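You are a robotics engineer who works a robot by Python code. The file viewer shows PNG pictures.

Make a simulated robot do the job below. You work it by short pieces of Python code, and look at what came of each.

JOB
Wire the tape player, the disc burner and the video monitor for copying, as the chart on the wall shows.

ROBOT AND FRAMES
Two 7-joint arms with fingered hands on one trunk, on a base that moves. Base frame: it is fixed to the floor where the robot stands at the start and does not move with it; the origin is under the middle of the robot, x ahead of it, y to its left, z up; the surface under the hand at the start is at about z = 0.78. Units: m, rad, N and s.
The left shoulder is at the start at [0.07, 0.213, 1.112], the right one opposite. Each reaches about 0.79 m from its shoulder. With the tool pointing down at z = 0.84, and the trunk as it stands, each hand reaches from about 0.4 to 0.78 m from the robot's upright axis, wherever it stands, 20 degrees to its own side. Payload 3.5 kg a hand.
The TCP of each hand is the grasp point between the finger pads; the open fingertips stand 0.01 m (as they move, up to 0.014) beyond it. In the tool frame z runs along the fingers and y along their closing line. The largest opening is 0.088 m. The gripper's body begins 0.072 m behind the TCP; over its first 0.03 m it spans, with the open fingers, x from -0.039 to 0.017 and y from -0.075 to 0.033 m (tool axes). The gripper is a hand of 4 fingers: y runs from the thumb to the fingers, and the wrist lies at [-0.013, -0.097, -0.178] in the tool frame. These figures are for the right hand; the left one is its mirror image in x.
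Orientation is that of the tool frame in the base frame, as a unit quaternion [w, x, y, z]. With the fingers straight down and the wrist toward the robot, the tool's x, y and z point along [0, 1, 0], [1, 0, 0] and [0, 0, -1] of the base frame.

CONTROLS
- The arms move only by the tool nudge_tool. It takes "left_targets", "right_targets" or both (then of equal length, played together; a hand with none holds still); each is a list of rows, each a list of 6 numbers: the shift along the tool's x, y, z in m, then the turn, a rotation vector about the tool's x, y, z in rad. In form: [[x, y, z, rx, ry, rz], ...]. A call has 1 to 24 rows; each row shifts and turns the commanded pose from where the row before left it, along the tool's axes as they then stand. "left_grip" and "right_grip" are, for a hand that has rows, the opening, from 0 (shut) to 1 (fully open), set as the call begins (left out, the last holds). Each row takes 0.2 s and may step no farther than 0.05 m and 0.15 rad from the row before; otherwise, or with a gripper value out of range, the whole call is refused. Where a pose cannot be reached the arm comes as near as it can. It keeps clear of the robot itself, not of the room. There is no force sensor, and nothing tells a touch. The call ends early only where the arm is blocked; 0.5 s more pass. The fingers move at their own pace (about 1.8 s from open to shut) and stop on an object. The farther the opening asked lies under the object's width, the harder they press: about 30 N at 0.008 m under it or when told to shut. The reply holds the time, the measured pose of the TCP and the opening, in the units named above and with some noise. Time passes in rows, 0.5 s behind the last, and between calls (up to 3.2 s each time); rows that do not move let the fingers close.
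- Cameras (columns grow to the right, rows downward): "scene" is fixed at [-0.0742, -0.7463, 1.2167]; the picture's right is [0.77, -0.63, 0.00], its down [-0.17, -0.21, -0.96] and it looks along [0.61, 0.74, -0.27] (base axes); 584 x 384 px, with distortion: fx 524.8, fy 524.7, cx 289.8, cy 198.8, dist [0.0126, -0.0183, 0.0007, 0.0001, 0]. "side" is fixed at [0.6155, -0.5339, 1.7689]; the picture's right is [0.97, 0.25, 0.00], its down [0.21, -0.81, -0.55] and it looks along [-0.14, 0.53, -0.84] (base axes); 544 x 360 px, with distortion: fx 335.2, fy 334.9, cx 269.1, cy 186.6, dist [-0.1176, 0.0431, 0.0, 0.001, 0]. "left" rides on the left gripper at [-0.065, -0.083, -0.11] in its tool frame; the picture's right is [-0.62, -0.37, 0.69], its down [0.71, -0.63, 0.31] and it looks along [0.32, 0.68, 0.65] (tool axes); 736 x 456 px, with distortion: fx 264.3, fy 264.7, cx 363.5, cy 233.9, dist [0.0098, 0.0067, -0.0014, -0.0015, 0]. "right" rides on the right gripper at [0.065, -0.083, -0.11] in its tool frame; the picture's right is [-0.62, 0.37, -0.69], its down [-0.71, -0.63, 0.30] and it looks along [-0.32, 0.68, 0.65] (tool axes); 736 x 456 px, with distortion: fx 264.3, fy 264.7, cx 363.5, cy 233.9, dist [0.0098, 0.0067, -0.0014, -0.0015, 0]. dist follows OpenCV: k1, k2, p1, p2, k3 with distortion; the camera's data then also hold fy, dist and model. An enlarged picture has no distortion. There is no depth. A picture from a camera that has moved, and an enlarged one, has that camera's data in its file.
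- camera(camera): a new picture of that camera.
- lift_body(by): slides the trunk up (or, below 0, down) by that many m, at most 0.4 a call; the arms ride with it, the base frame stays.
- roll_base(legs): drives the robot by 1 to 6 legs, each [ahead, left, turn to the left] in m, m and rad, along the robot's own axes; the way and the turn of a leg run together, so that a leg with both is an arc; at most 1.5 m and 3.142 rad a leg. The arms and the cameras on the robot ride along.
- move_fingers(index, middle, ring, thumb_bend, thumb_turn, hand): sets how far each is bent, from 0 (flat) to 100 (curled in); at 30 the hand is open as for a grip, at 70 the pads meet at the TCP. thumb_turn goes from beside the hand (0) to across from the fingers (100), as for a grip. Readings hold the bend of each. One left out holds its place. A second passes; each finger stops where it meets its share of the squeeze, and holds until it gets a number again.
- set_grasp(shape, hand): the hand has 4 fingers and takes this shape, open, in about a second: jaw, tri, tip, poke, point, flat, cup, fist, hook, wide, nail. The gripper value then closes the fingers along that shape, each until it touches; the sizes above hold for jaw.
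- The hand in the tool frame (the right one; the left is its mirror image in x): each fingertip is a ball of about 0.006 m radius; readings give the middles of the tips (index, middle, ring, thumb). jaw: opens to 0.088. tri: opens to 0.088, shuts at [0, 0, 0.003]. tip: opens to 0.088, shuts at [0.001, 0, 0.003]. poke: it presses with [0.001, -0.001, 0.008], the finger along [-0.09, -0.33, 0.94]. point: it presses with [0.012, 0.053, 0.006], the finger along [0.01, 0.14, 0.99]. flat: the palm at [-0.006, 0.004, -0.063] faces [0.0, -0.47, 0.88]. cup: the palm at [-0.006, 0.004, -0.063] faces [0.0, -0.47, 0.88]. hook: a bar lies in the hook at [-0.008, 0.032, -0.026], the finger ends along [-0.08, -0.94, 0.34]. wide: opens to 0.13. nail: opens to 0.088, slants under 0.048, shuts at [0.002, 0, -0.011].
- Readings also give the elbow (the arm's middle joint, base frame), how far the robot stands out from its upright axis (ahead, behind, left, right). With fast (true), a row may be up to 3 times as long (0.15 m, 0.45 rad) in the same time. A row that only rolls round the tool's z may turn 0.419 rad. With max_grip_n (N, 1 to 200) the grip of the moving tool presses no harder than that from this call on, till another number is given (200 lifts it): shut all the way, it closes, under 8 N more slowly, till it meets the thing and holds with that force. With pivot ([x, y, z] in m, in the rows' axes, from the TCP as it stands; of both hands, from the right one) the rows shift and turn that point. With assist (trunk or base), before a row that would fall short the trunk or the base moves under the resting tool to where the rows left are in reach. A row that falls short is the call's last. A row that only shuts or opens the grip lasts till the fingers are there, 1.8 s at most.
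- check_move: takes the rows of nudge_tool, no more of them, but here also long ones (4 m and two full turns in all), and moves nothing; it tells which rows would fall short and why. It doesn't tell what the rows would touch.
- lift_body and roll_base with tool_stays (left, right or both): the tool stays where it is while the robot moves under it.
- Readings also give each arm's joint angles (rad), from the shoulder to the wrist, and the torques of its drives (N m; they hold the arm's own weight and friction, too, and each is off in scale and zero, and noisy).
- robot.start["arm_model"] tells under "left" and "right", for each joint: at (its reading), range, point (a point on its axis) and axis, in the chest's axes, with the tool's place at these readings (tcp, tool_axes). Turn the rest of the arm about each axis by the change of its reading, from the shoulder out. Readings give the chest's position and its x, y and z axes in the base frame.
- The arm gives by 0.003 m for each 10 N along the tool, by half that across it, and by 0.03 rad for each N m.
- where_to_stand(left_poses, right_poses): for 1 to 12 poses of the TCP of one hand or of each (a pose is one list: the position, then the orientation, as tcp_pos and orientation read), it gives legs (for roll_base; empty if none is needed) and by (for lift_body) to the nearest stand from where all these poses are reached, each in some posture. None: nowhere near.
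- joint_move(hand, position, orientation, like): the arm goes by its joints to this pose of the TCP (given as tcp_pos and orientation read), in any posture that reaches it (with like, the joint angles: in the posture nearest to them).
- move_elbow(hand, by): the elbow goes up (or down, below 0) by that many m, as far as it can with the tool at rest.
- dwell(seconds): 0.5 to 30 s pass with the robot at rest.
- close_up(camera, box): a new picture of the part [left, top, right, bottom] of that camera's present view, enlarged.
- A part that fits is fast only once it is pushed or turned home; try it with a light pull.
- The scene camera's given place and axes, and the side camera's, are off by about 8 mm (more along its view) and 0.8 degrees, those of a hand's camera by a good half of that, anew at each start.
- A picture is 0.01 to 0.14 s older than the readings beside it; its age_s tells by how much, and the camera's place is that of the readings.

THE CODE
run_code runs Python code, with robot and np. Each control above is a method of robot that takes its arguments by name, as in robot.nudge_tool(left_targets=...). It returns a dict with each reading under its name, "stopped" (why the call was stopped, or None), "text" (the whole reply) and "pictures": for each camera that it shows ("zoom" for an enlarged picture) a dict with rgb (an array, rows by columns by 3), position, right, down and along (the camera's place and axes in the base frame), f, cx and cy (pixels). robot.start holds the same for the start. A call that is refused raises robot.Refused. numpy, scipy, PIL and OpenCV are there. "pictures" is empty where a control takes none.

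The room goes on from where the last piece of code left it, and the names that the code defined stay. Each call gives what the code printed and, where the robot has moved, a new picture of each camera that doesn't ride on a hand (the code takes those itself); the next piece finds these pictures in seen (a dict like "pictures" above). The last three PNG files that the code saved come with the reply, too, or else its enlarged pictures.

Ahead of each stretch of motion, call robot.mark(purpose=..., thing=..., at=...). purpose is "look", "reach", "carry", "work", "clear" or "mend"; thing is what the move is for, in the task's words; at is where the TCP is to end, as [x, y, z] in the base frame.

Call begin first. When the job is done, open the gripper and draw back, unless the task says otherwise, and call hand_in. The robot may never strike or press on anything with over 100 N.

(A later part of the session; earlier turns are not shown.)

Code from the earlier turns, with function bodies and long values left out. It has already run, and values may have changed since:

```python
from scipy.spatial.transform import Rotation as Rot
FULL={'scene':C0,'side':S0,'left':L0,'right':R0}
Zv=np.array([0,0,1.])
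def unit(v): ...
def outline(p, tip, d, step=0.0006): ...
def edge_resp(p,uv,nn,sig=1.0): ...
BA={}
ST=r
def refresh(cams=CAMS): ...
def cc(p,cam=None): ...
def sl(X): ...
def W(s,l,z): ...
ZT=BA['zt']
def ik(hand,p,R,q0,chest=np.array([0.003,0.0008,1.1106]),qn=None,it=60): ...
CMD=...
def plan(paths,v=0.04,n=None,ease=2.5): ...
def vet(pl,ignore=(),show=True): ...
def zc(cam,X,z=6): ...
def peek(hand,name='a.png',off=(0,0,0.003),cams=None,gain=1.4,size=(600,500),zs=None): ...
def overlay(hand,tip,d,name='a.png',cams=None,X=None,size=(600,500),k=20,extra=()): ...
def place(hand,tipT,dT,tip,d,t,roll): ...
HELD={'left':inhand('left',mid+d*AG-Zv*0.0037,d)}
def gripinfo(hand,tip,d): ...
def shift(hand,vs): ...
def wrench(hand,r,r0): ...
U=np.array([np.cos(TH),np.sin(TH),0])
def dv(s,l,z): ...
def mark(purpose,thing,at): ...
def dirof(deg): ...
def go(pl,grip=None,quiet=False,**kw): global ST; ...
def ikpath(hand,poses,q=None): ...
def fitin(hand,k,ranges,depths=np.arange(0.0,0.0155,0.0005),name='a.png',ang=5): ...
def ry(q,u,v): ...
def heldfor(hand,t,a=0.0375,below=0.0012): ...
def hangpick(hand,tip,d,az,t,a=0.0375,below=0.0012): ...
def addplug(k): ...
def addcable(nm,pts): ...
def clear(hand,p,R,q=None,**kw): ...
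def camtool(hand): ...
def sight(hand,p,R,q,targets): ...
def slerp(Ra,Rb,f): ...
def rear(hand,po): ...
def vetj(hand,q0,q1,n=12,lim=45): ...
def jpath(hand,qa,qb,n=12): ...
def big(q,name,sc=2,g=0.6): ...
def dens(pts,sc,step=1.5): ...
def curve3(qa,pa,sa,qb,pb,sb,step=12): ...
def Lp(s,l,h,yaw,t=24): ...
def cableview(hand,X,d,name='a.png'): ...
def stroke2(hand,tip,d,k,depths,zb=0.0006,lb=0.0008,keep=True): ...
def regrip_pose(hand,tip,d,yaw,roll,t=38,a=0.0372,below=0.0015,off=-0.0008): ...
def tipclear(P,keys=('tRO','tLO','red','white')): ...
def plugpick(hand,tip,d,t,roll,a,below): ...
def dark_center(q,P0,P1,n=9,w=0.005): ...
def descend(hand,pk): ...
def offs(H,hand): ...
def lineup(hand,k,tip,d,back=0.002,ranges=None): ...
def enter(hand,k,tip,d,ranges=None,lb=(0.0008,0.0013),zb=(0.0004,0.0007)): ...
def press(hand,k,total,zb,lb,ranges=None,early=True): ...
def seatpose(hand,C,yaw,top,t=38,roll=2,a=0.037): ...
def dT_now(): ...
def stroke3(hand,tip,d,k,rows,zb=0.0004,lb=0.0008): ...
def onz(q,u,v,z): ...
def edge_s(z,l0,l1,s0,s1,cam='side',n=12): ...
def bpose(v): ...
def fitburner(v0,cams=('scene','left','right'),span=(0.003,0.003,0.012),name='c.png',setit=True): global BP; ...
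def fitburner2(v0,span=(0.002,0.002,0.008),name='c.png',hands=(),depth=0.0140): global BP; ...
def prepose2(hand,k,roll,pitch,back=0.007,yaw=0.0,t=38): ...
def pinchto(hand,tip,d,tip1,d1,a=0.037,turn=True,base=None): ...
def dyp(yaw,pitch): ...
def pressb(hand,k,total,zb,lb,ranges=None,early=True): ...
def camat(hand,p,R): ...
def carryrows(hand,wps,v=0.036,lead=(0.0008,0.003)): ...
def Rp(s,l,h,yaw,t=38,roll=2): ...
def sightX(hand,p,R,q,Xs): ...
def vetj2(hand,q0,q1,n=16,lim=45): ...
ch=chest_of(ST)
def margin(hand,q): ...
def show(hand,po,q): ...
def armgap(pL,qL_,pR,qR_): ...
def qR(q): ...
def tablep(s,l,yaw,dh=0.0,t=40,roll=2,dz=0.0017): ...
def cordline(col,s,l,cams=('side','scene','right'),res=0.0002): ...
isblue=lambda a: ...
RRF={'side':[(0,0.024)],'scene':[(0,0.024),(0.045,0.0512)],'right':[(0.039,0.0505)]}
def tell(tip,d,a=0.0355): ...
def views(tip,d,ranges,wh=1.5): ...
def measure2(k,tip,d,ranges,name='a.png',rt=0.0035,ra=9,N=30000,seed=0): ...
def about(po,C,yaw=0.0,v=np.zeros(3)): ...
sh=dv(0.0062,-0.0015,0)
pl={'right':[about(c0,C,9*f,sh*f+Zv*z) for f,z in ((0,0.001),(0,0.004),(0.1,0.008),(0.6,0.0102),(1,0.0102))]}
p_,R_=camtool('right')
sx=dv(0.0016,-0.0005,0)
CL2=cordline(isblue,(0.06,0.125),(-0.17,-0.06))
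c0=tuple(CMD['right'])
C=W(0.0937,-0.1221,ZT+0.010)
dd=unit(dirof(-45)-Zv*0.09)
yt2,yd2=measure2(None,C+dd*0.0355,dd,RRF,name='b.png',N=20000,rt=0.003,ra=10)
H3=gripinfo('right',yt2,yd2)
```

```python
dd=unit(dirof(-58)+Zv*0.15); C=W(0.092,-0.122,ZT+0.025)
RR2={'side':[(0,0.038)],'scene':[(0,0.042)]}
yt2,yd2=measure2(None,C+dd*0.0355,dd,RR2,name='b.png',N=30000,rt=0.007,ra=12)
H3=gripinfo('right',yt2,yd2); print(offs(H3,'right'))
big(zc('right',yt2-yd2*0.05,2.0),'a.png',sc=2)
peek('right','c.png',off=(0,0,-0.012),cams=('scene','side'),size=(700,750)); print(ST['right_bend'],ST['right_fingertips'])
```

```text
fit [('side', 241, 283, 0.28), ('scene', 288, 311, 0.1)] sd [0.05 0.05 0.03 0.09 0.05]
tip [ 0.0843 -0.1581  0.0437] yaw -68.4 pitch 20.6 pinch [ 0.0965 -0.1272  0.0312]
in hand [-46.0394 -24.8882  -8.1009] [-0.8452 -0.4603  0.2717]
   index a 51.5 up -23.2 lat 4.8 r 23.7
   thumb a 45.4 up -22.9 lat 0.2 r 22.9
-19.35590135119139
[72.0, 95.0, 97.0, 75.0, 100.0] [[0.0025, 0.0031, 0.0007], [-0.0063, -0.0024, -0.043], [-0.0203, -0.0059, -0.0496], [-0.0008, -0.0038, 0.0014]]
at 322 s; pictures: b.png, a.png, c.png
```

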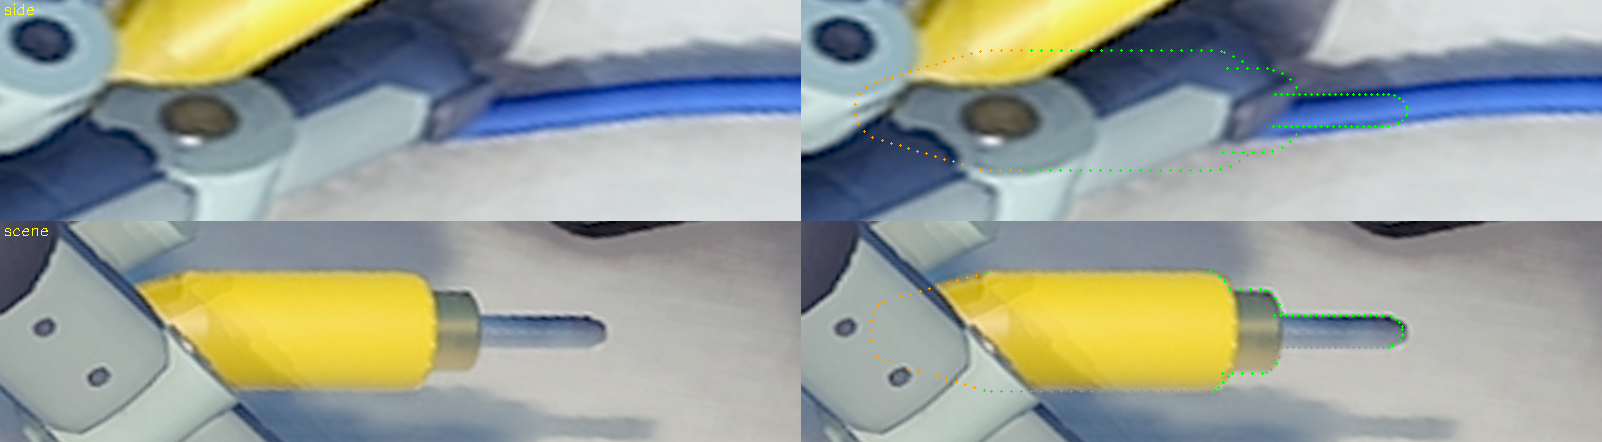

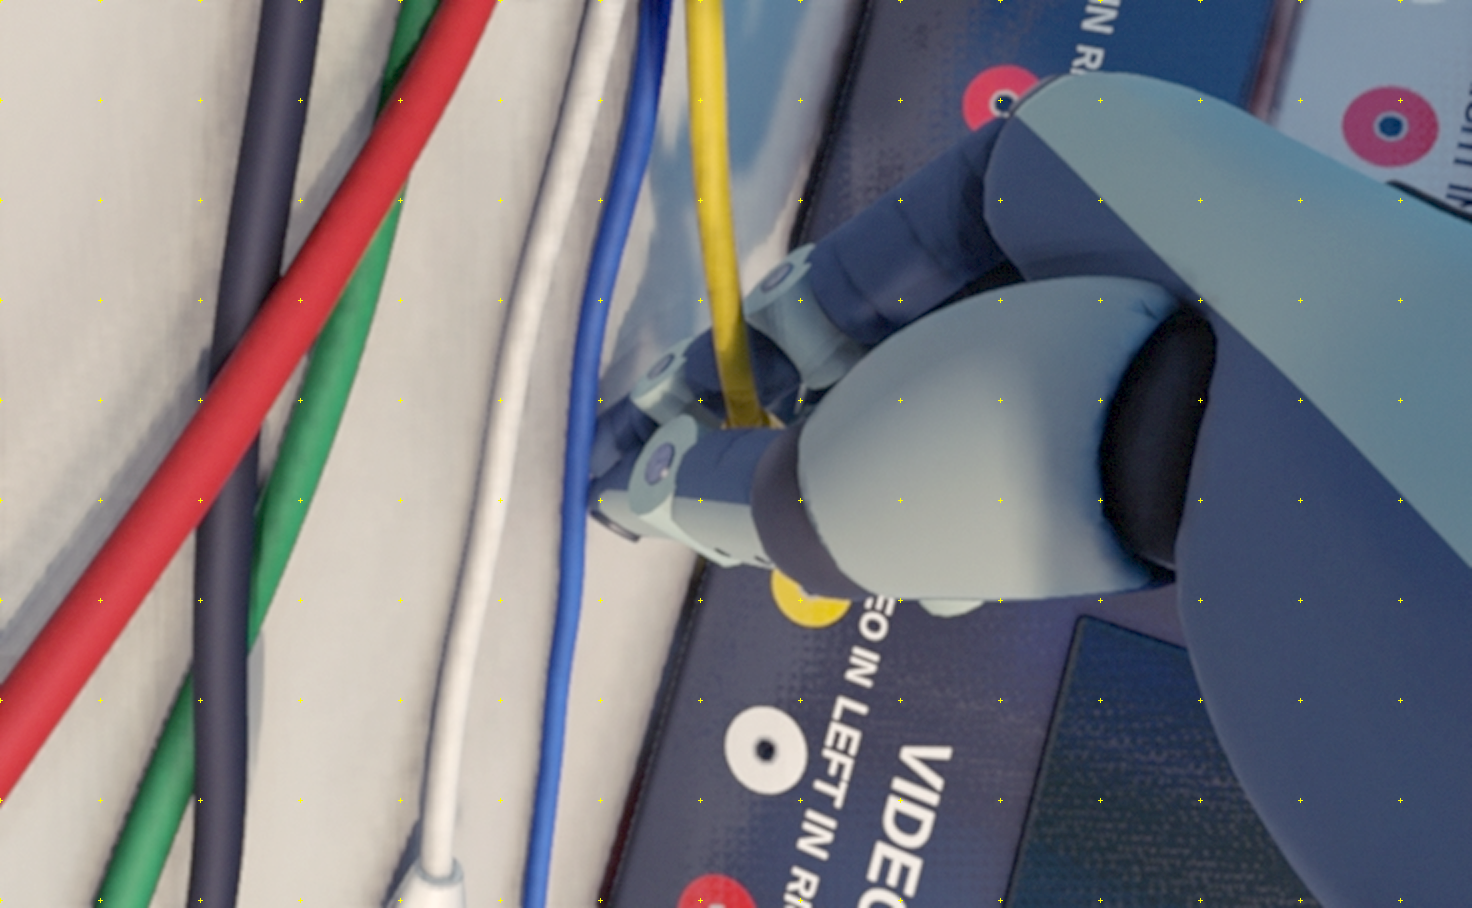

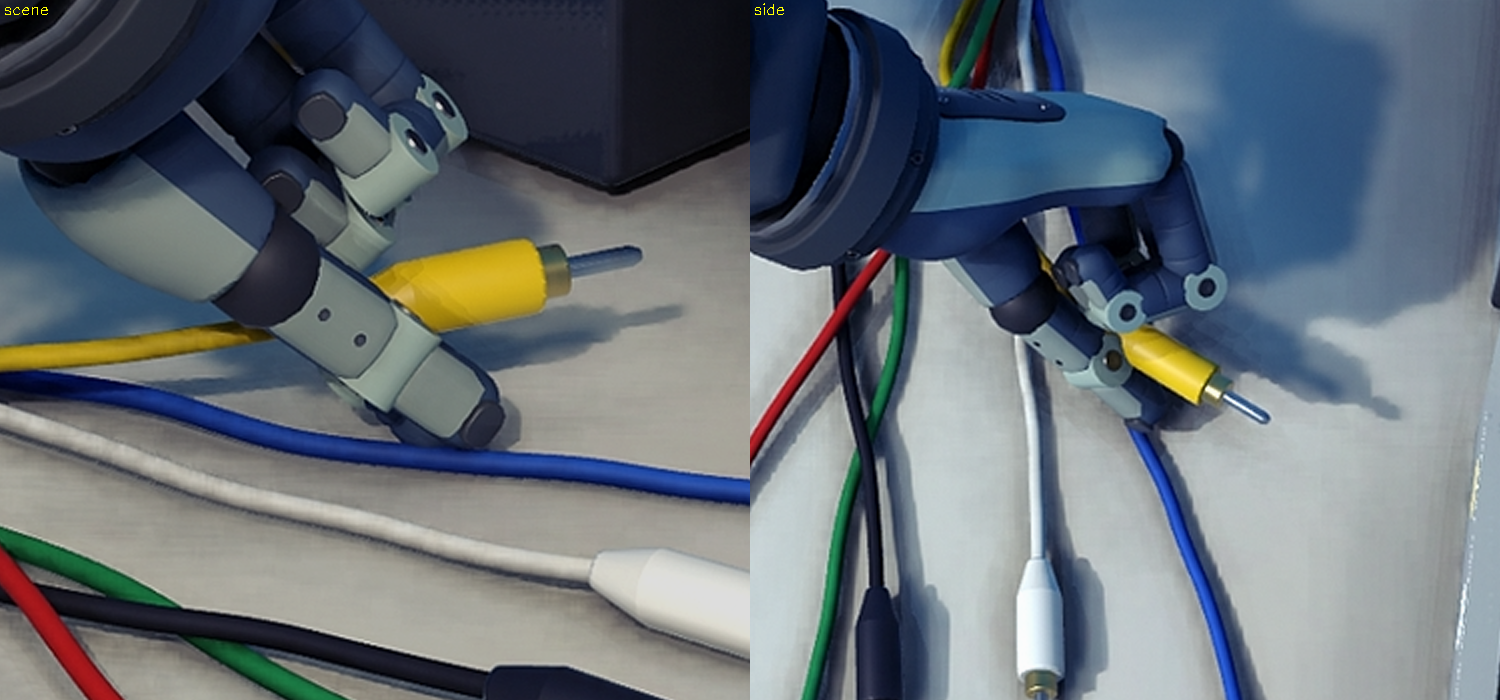

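```python
qs_=zc('scene',yt2-yd2*0.02); qd_=zc('side',yt2-yd2*0.02)
# start from the line of sight of the scene view, which fitted well
o=cc(FULL['scene'],'scene')['position']; A=yt2; B=yt2-yd2*0.04
best=None
for da in np.arange(0.0,0.04,0.002):
    for db in np.arange(0,0.025,0.002):
        A2=A+unit(A-o)*da; B2=B+unit(B-o)*db; dd=unit(A2-B2); O=outline(qd_,A2,dd,0.001); O=O[O[:,0]<0.036]
        sc=np.sqrt(edge_resp(qd_,O[:,4:6],O[:,6:8],1.5)).mean()
        if best is None or sc>best[0]: best=(sc,A2,dd)
tell(*best[1:])
yt2,yd2=measure2(None,best[1],best[2],RR2,name='b.png',N=10000,rt=0.002,ra=5)
H3=gripinfo('right',yt2,yd2); print(offs(H3,'right'))
for a_ in (0.0185,0.03,0.041,0.051): print(a_,((H3[0]-H3[1]*a_)*1000).round(1))
```

```text
tip [ 0.0579 -0.1355  0.0283] yaw -31.4 pitch 5.5 pinch [ 0.088  -0.1171  0.0249]
fit [('side', 270, 281, 0.19), ('scene', 316, 330, 0.1)] sd [0.04 0.06 0.05 0.09 0.07]
tip [ 0.0552 -0.1335  0.0268] yaw -25.1 pitch 2.3 pinch [ 0.0873 -0.1184  0.0254]
in hand [-41.1282  13.2634   7.9088] [-0.7717  0.2527  0.5836]
   index a 40.4 up -20.6 lat 0.1 r 20.6
   thumb a 39.2 up -19.1 lat -7.4 r 20.5
-17.897492966028747
0.0185 [-26.9   8.6  -2.9]
0.03 [-18.    5.7  -9.6]
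0.041 [ -9.5   2.9 -16. ]
0.051 [ -1.8   0.4 -21.9]
at 322 s; pictures: b.png
```

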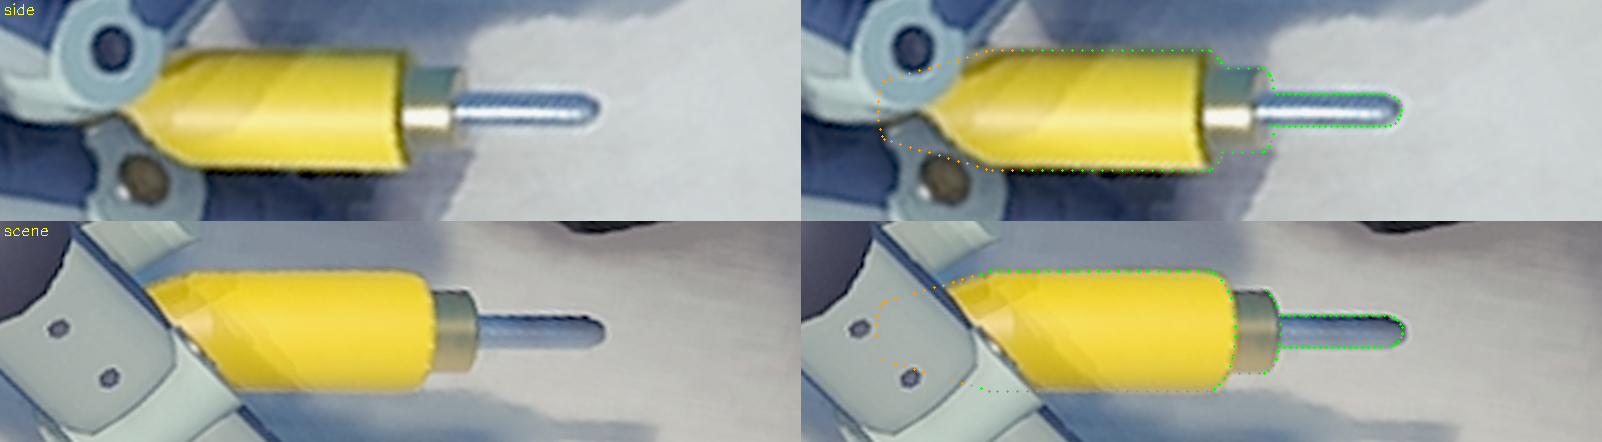

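```python
HELD['right']=H3
def pre3(k,back,pitch=0.0,yaw=0.0,t=38,roll=2,v=np.zeros(3)):
    d=unit(dirof(yaw)+Zv*np.tan(np.radians(pitch))); return place('right',*HELD['right'],BA['sock'][k]-U*back+v,d,t,roll)
def heldat(s,l,h,yaw,pitch=2,t=38,roll=2):
    d=unit(dirof(yaw)+Zv*np.tan(np.radians(pitch))); return place('right',*HELD['right'],W(s,l,ZT+h),d,t,roll)
po=pre3('bVI',0.012,pitch=1)
wps=[heldat(0.050,-0.115,0.055,-21),heldat(0.030,-0.04,0.098,-8),heldat(0.016,0.03,0.113,-1),po]
pl=carryrows('right',wps,v=0.034); vet(pl); qe=ikpath('right',pl['right']); show('right',po,qe)
print(armgap(CMD['left'],np.array(ST['left_joint angles']),po,qe), sight('right',*po,qe,['bVI']))
print(sl(heldat(0.0552,-0.1335,0.0268,-25.1,2.3)[0]),sl(CMD['right'][0]),Rot.from_matrix(heldat(0.0552,-0.1335,0.0268,-25.1,2.3)[1]@CMD['right'][1].T).as_rotvec())
pin=pre3('bVI',-0.014); show('right',pin,ik('right',*pin,qe,ch)[0])
```

```text
right 10 rows; ikerr 0.0001 q [ 2.03 -0.1   0.78  1.61  0.27  0.32 -1.5 ] {'tape': (34, 0, 9), 'burner': (36, 9, 9), 'table': (2, 0, 0), 'black': (39, 5, 9)} | ['every row is in reach']
  q [ 2.03 -0.1   0.78  1.61  0.27  0.32 -1.5 ] marg 0.3 elbow [ 0.283 -0.199  1.224] {}
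(73, (np.int64(3), np.int64(13))) {'scbVI': 15, 'sibVI': 21}
[ 0.0922 -0.1206  0.7876] [ 0.0918 -0.1203  0.7891] [ 0.0092 -0.0031  0.0031]
  q [ 2.   -0.12  0.77  1.48  0.25  0.22 -1.52] marg 0.28 elbow [ 0.28  -0.194  1.214] {'tape': (9, 0), 'burner': (9, 9)}
at 322 s; pictures: scene, side
```

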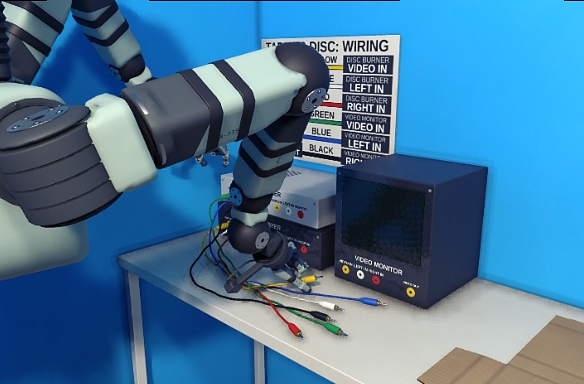

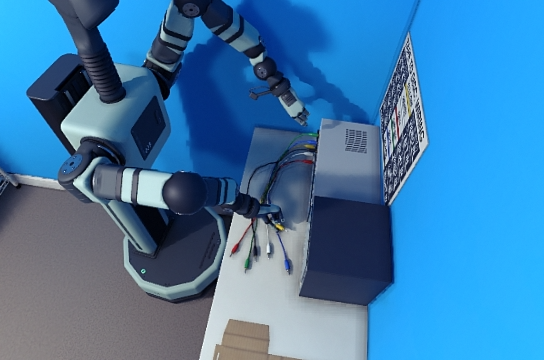

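```python
pl=carryrows('right',wps,v=0.03)
mark('carry','yellow plug to the disc burner VIDEO IN',po[0])
go(pl); r_free=ST
refresh()
p_,R_=camtool('right'); print(sl(p_)-sl(CMD['right'][0]))
peek('right','c.png',off=(-0.015,0,-0.008),cams=('scene','side'),size=(700,750))
big(zc('right',p_+R_@(H3[0]-H3[1]*0.05),2.0),'a.png',sc=2)
yt2,yd2=measure2('bVI',p_+R_@H3[0],R_@H3[1],RR2,name='b.png',N=30000,rt=0.005,ra=14)
H4=gripinfo('right',yt2,yd2)
```

```text
right slz [0.0477 0.0488 0.8757] dev mm [ 0.5  0.3 -0.1] rot [-0.003  0.003  0.003] gap 0.0 idx [ 0.002  -0.0008  0.0026] th [-0.0054 -0.0015  0.0022] 
   q [2.04, -0.098, 0.796, 1.627, 0.281, 0.326, -1.496] elbow [ 0.285 -0.198  1.226] tq [13.48, 1.76, 4.09, -3.05, -0.59, 0.47, 0.04]
clock 324.8 chest [0.004, 0.0005, 1.1115] stopped None
[ 0.0012 -0.0002 -0.0021]
fit [('side', 311, 314, 0.16), ('scene', 253, 295, 0.12)] sd [0.03 0.06 0.06 0.1  0.1 ]
tip vs bVI (s,l,z) mm [14.87 13.69  8.16] yaw/pitch deg [14.2 11.1]
in hand [-43.8989  25.7299  -3.8336] [-0.8031  0.4687  0.3679]
   index a 46.9 up -25.0 lat -5.1 r 25.5
   thumb a 41.5 up -21.5 lat -8.8 r 23.3
at 325 s; pictures: scene, side, c.png, a.png, b.png
```

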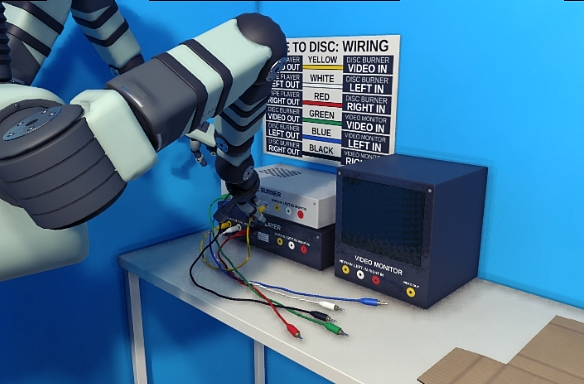

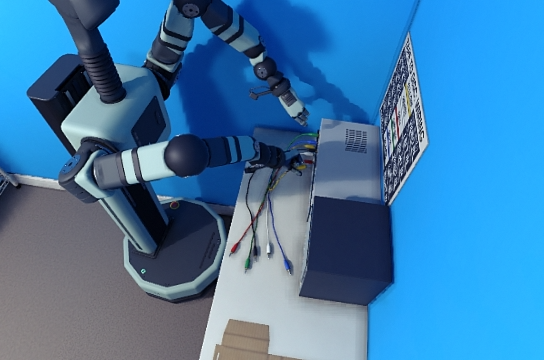

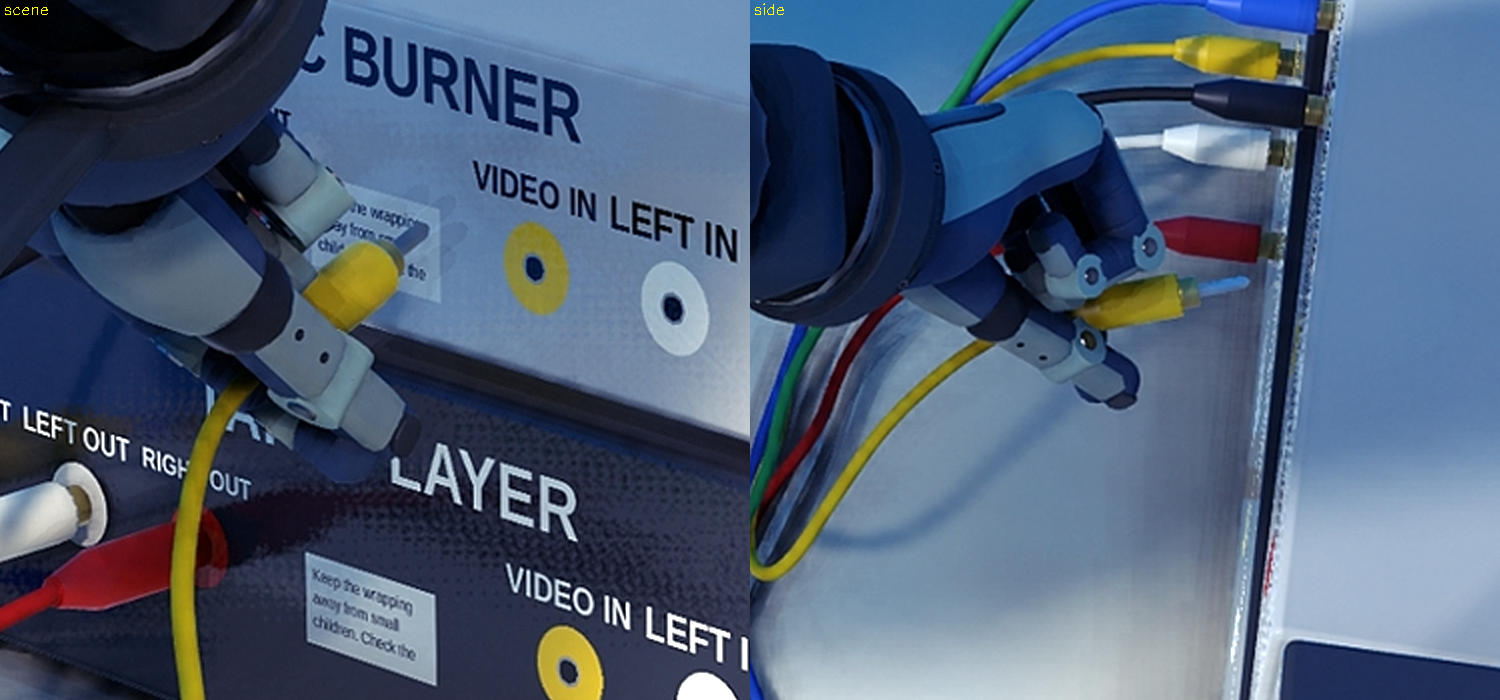

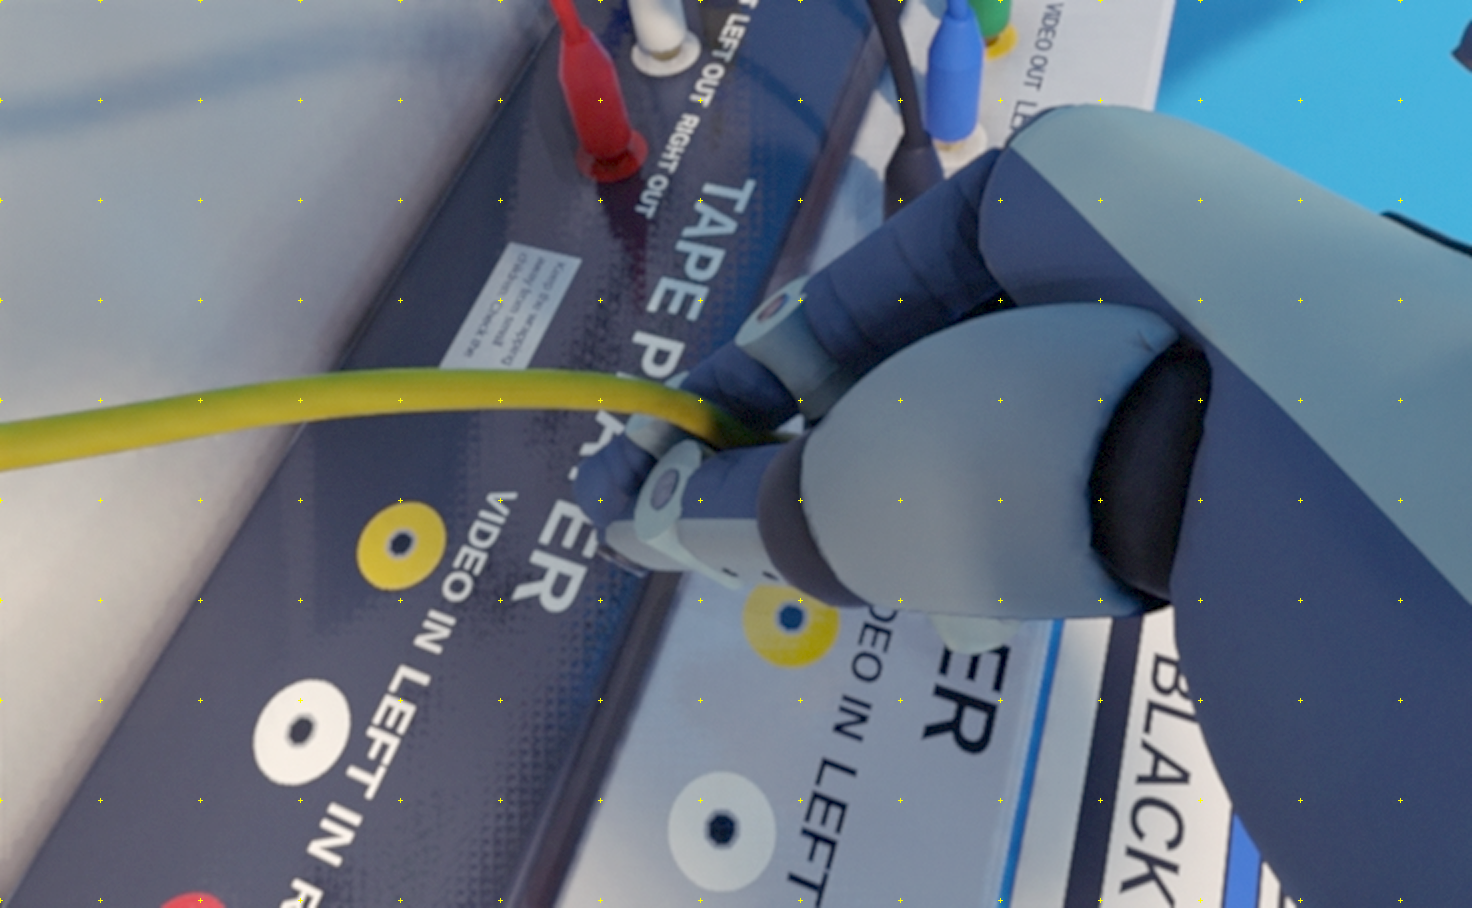

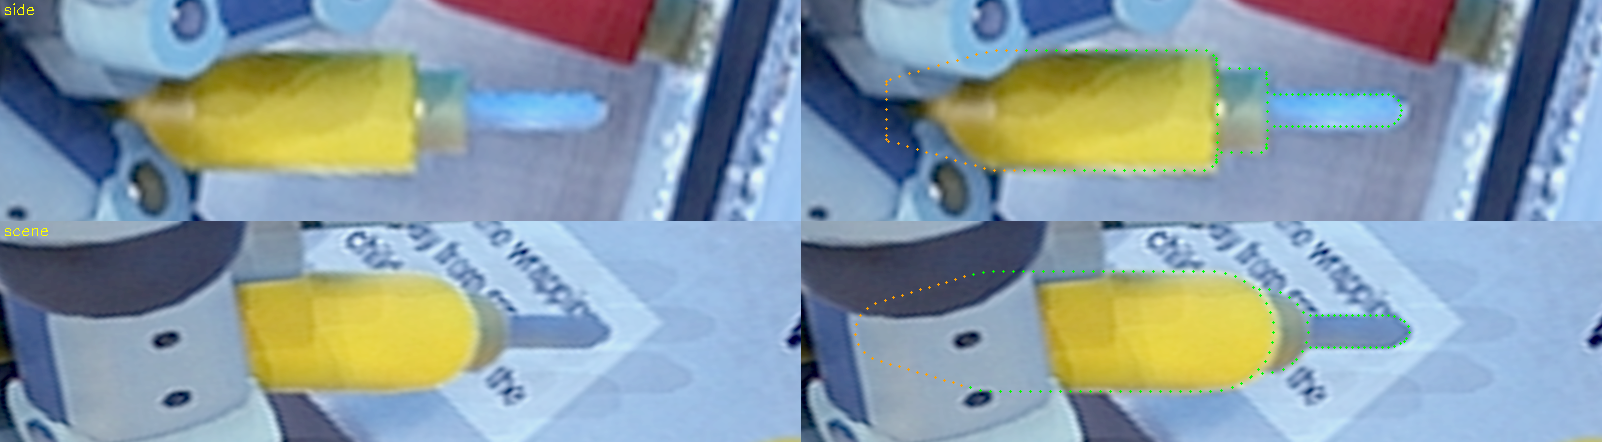

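```python
def rigidto(tip,d,tip1,d1,base=None):
    p,R=base or CMD['right']; w=np.cross(d,d1); Rd=Rot.from_rotvec(unit(w)*np.arcsin(np.linalg.norm(w))).as_matrix() if np.linalg.norm(w)>1e-9 else np.eye(3)
    return (tip1+Rd@(p-tip),Rd@R)
HELD['right']=H4; S=BA['sock']['bVI']
d1=dyp(7,6); po=rigidto(yt2,yd2,S-d1*0.0045,d1)
pl=plan({'right':[po]},n=4); vet(pl)
go(pl); r_free=ST; refresh()
yt2,yd2=measure2('bVI',S-d1*0.0045,d1,RR2,name='b.png',N=16000,rt=0.003,ra=8)
H4=gripinfo('right',yt2,yd2)
peek('right','c.png',off=(-0.015,0,-0.008),cams=('scene','side'),size=(700,750))
```

```text
right 4 rows; ikerr 0.0001 q [ 2.02 -0.12  0.83  1.54  0.4   0.24 -1.36] {'tape': (27, 0, 3), 'burner': (23, 9, 3)} | ['every row is in reach']
right slz [0.0421 0.039  0.8704] dev mm [ 1.  -0.3 -0.2] rot [-0.003  0.001 -0.   ] gap 0.0 idx [ 0.002  -0.0017  0.0014] th [-0.0057  0.0002  0.0024] 
   q [2.026, -0.124, 0.826, 1.55, 0.405, 0.244, -1.354] elbow [ 0.285 -0.191  1.221] tq [14.13, 2.64, 4.13, -3.05, -0.5, 0.46, -0.03]
clock 326.1 chest [0.0041, 0.0007, 1.1116] stopped None
fit [('side', 305, 313, 0.17), ('scene', 256, 290, 0.12)] sd [0.03 0.07 0.06 0.11 0.08]
tip vs bVI (s,l,z) mm [ 5.1   3.42 -3.38] yaw/pitch deg [11.8  2. ]
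in hand [-40.7889  28.7909  -2.6275] [-0.733   0.549   0.4017]
   index a 46.5 up -24.1 lat -5.9 r 24.8
   thumb a 39.4 up -21.3 lat -8.3 r 22.8
at 326 s; pictures: scene, side, b.png, c.png
```

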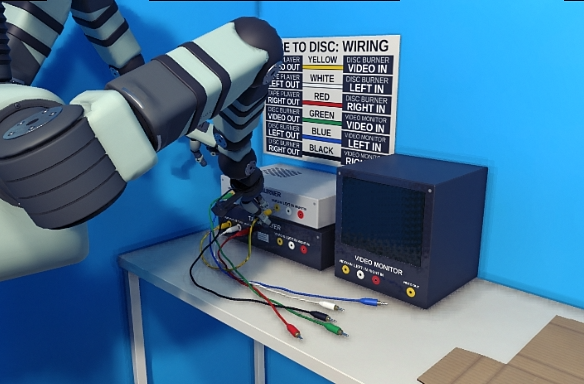

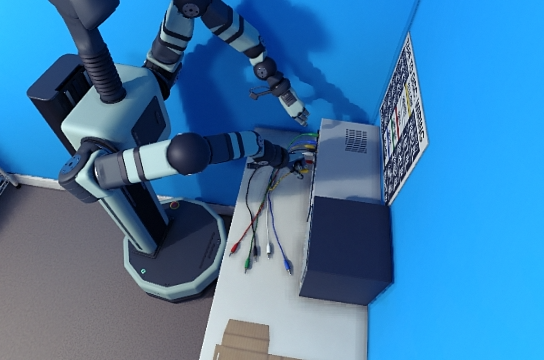

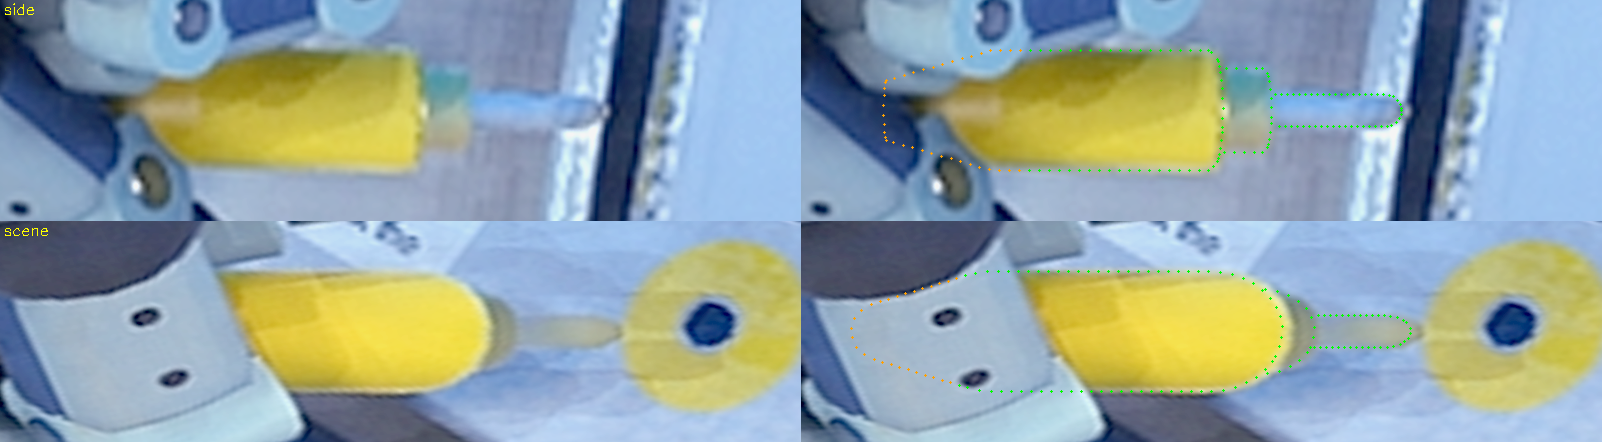

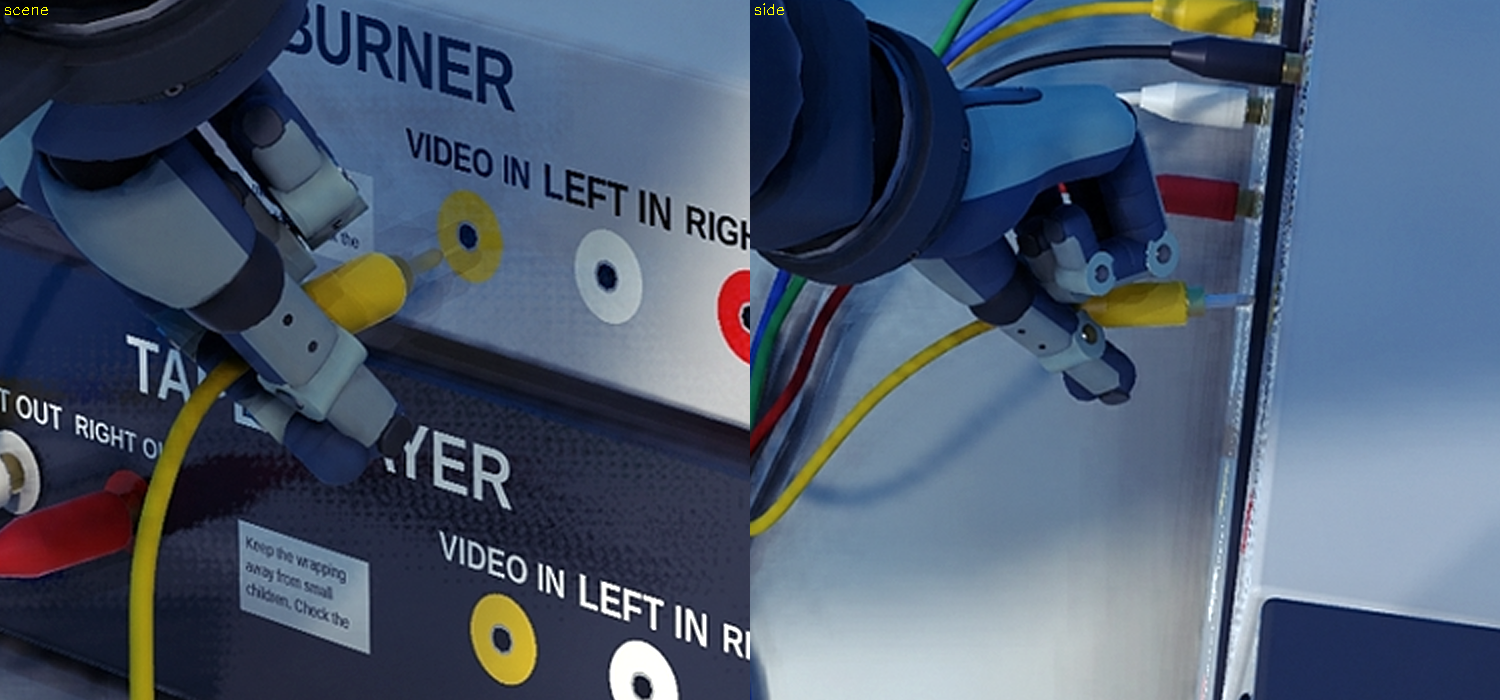

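```python
mv=dv(-0.0031,-0.0034,0.0034)
go(shift('right',[mv*0.3,mv*0.8,mv])); refresh()
yt2,yd2=measure2('bVI',yt2+mv,yd2,RR2,name='b.png',N=12000,rt=0.002,ra=5)
H4=gripinfo('right',yt2,yd2)
```

```text
right slz [0.0388 0.035  0.8745] dev mm [ 0.8 -0.8  0.5] rot [-0.006 -0.003  0.001] gap 0.0 idx [ 0.002  -0.0017  0.0014] th [-0.0057  0.0002  0.0024] 
   q [2.033, -0.115, 0.824, 1.546, 0.4, 0.234, -1.361] elbow [ 0.285 -0.195  1.224] tq [13.98, 2.5, 4.15, -3.23, -0.62, 0.32, 0.03]
clock 326.9 chest [0.0041, 0.0006, 1.1116] stopped None
fit [('side', 305, 314, 0.17), ('scene', 254, 291, 0.13)] sd [0.03 0.07 0.07 0.12 0.09]
tip vs bVI (s,l,z) mm [ 1.92 -0.55  0.92] yaw/pitch deg [10.8  2.6]
in hand [-41.1787  28.2289  -2.8425] [-0.7458  0.5335  0.3989]
   index a 46.5 up -24.1 lat -6.1 r 24.9
   thumb a 39.3 up -21.4 lat -8.3 r 22.9
at 327 s; pictures: scene, side, b.png
```

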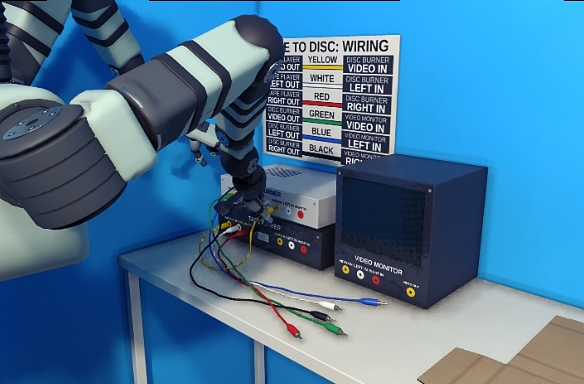

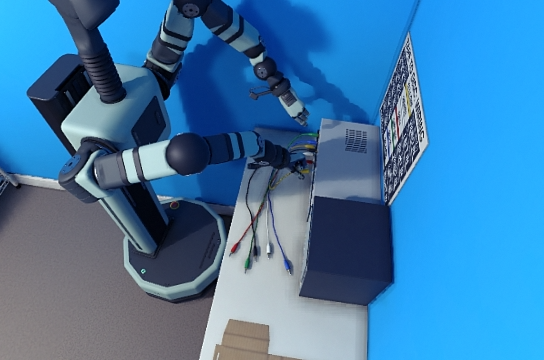

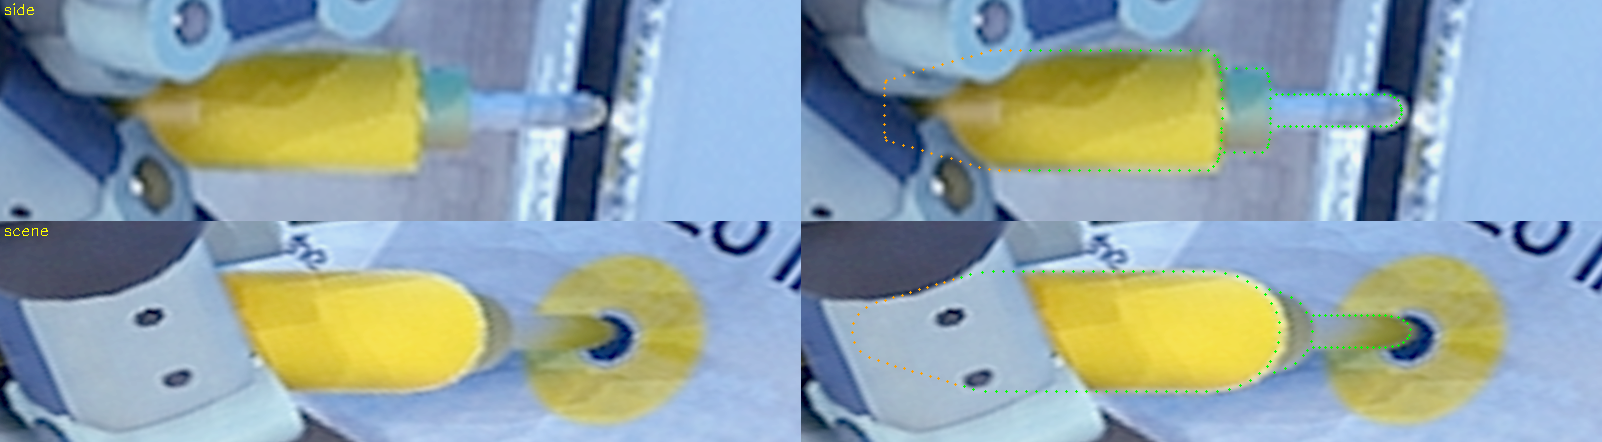

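```python
S=BA['sock']['bVI']
def tailrows(tip,d,steps,a=0.049,off=np.zeros(3)):
    return {'right':[pinchto('right',tip,d,S+off+dyp(y,p)*dep,dyp(y,p),a=a,turn=False) for dep,y,p in steps]}
pl=tailrows(yt2,yd2,[(-0.0008,10.8,2.7),(0.0012,10.8,2.7),(0.003,9.8,2.5),(0.0042,8.0,2.2)])
mark('work','yellow plug into the disc burner VIDEO IN',pl['right'][-1][0])
go(pl); print(wrench('right',ST,r_free)); refresh()
RR3={'side':[(0.008,0.038)],'scene':[(0.006,0.038)]}
yt2,yd2=measure2('bVI',S+dyp(8,2.2)*0.004,dyp(8,2.2),RR3,name='b.png',N=14000,rt=0.003,ra=6)
H4=gripinfo('right',yt2,yd2)
peek('right','c.png',off=(-0.015,0,-0.008),cams=('scene','side'),size=(700,750))
```

```text
right slz [0.0337 0.0395 0.873 ] dev mm [ 1.4  0.1 -0.7] rot [-0.006 -0.003  0.001] gap 0.0 idx [ 0.003  -0.0026  0.0021] th [-0.0057  0.0002  0.0024] 
   q [2.023, -0.131, 0.82, 1.511, 0.396, 0.216, -1.367] elbow [ 0.284 -0.19   1.22 ] tq [14.95, 2.49, 4.26, -4.92, -0.61, 0.78, -0.02]
clock 328.2 chest [0.0036, 0.0006, 1.1115] stopped None
[ 2.6 -0.8 -0.1]
fit [('side', 226, 237, 0.21), ('scene', 207, 217, 0.13)] sd [0.04 0.14 0.12 0.19 0.16]
tip vs bVI (s,l,z) mm [-3.   -0.43  0.47] yaw/pitch deg [5.1 4. ]
in hand [-42.8066  24.6996  -1.7816] [-0.7965  0.4432  0.4113]
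   index a 47.0 up -24.5 lat -7.2 r 25.5
   thumb a 38.7 up -20.7 lat -8.2 r 22.3
at 328 s; pictures: scene, side, b.png, c.png
```

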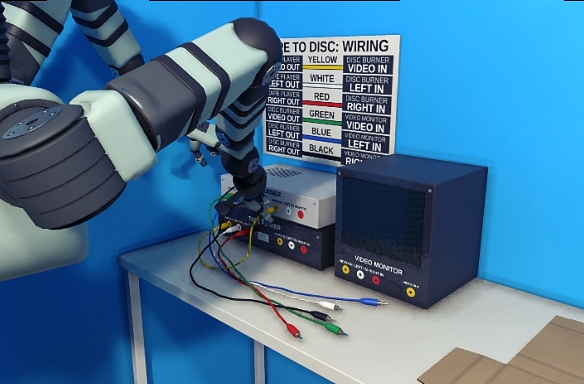

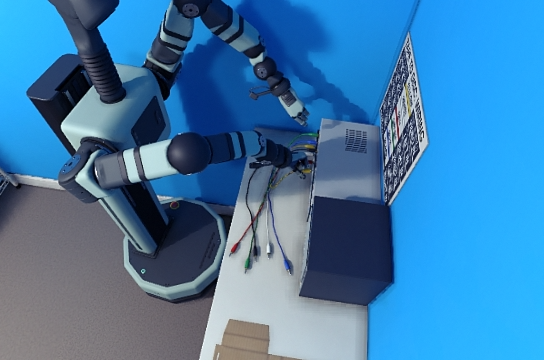

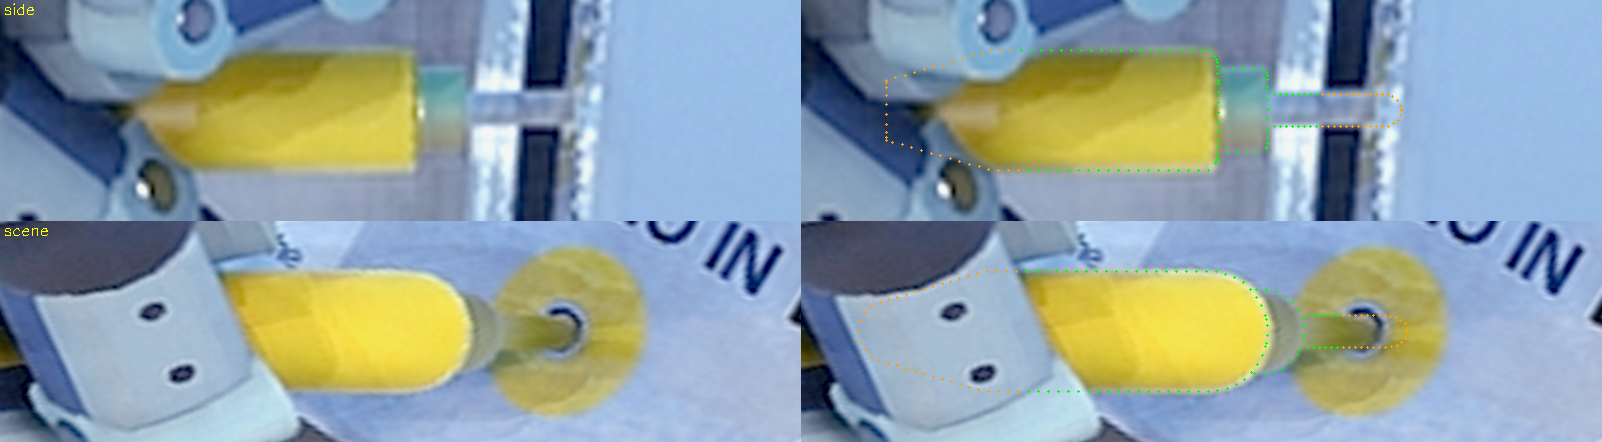

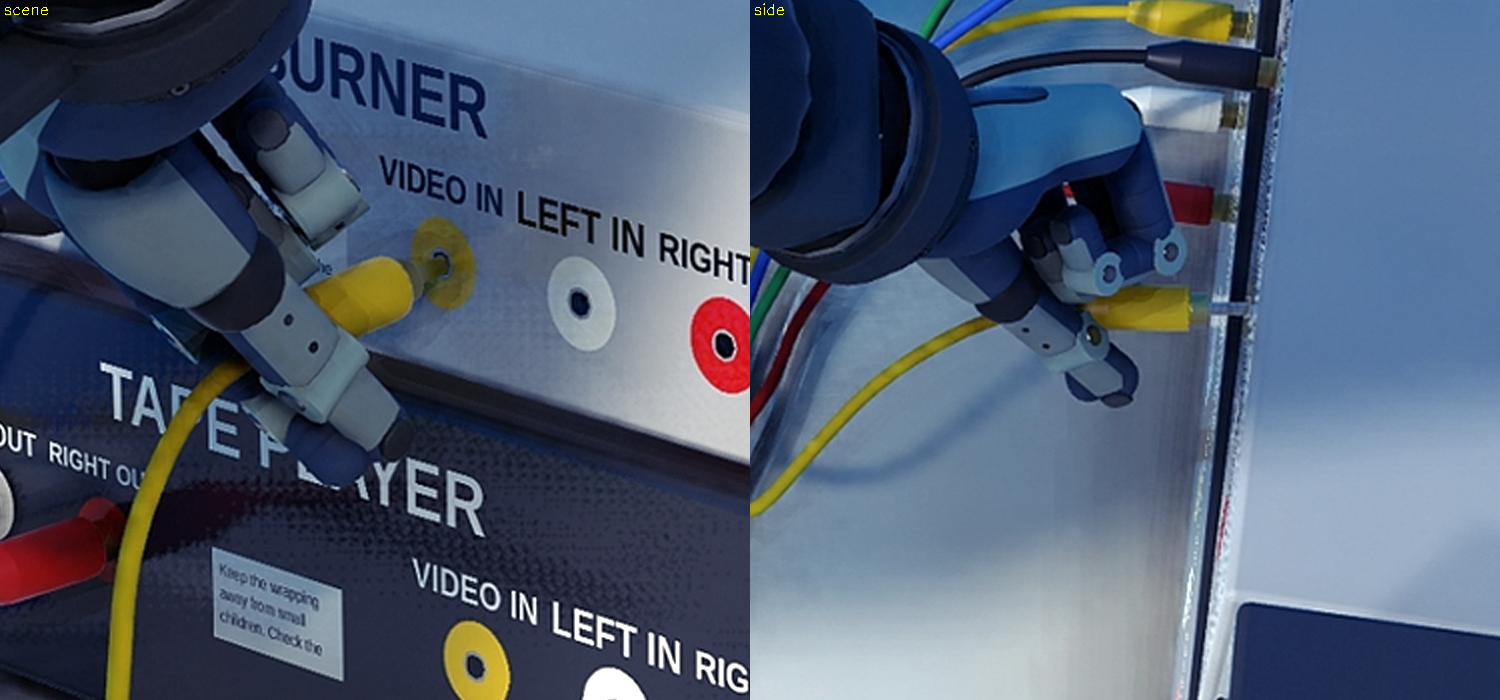

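```python
pl=tailrows(yt2,yd2,[(0.0038,3.0,2.6),(0.0056,0.8,1.0),(0.0082,-0.3,0.2),(0.0100,-0.6,0.0)],off=dv(0,-0.0003,0.0003))
qn=np.array(ST['right_joint angles']); print(clear('right',*CMD['right'],qn,chest=ch)['burner'],clear('right',*pl['right'][-1],qn,chest=ch)['burner'])
go(pl); print(wrench('right',ST,r_free)); refresh()
RI3={'side':[(0.0135,0.038)],'scene':[(0.0135,0.038)]}
yt2,yd2=fitin('right','bVI',RI3,name='b.png',ang=7)
H4=gripinfo('right',yt2,yd2)
peek('right','c.png',off=(-0.015,0,-0.008),cams=('scene','side'),size=(700,750))
```

```text
(14, 9) (8, 9)
right slz [0.0287 0.0457 0.8772] dev mm [3.  1.4 0.3] rot [-0.002 -0.001  0.002] gap 0.0 idx [ 0.0026 -0.0032  0.0012] th [-0.0052 -0.0004  0.0022] 
   q [2.019, -0.147, 0.822, 1.473, 0.398, 0.19, -1.368] elbow [ 0.285 -0.189  1.219] tq [14.89, 3.21, 3.36, -6.04, -0.61, 1.24, -0.08]
clock 329.3 chest [0.0021, 0.0003, 1.1114] stopped None
[ 7.4 -1.9  2.4]
bVI depth 7.6 mm yaw 1.0 pitch -2.8 score 4.61
in hand [-41.5418  20.2486   2.6304] [-0.7558  0.3857  0.5292]
   index a 43.2 up -24.1 lat -7.4 r 25.2
   thumb a 35.7 up -20.5 lat -7.5 r 21.8
at 329 s; pictures: scene, side, b.png, c.png
```

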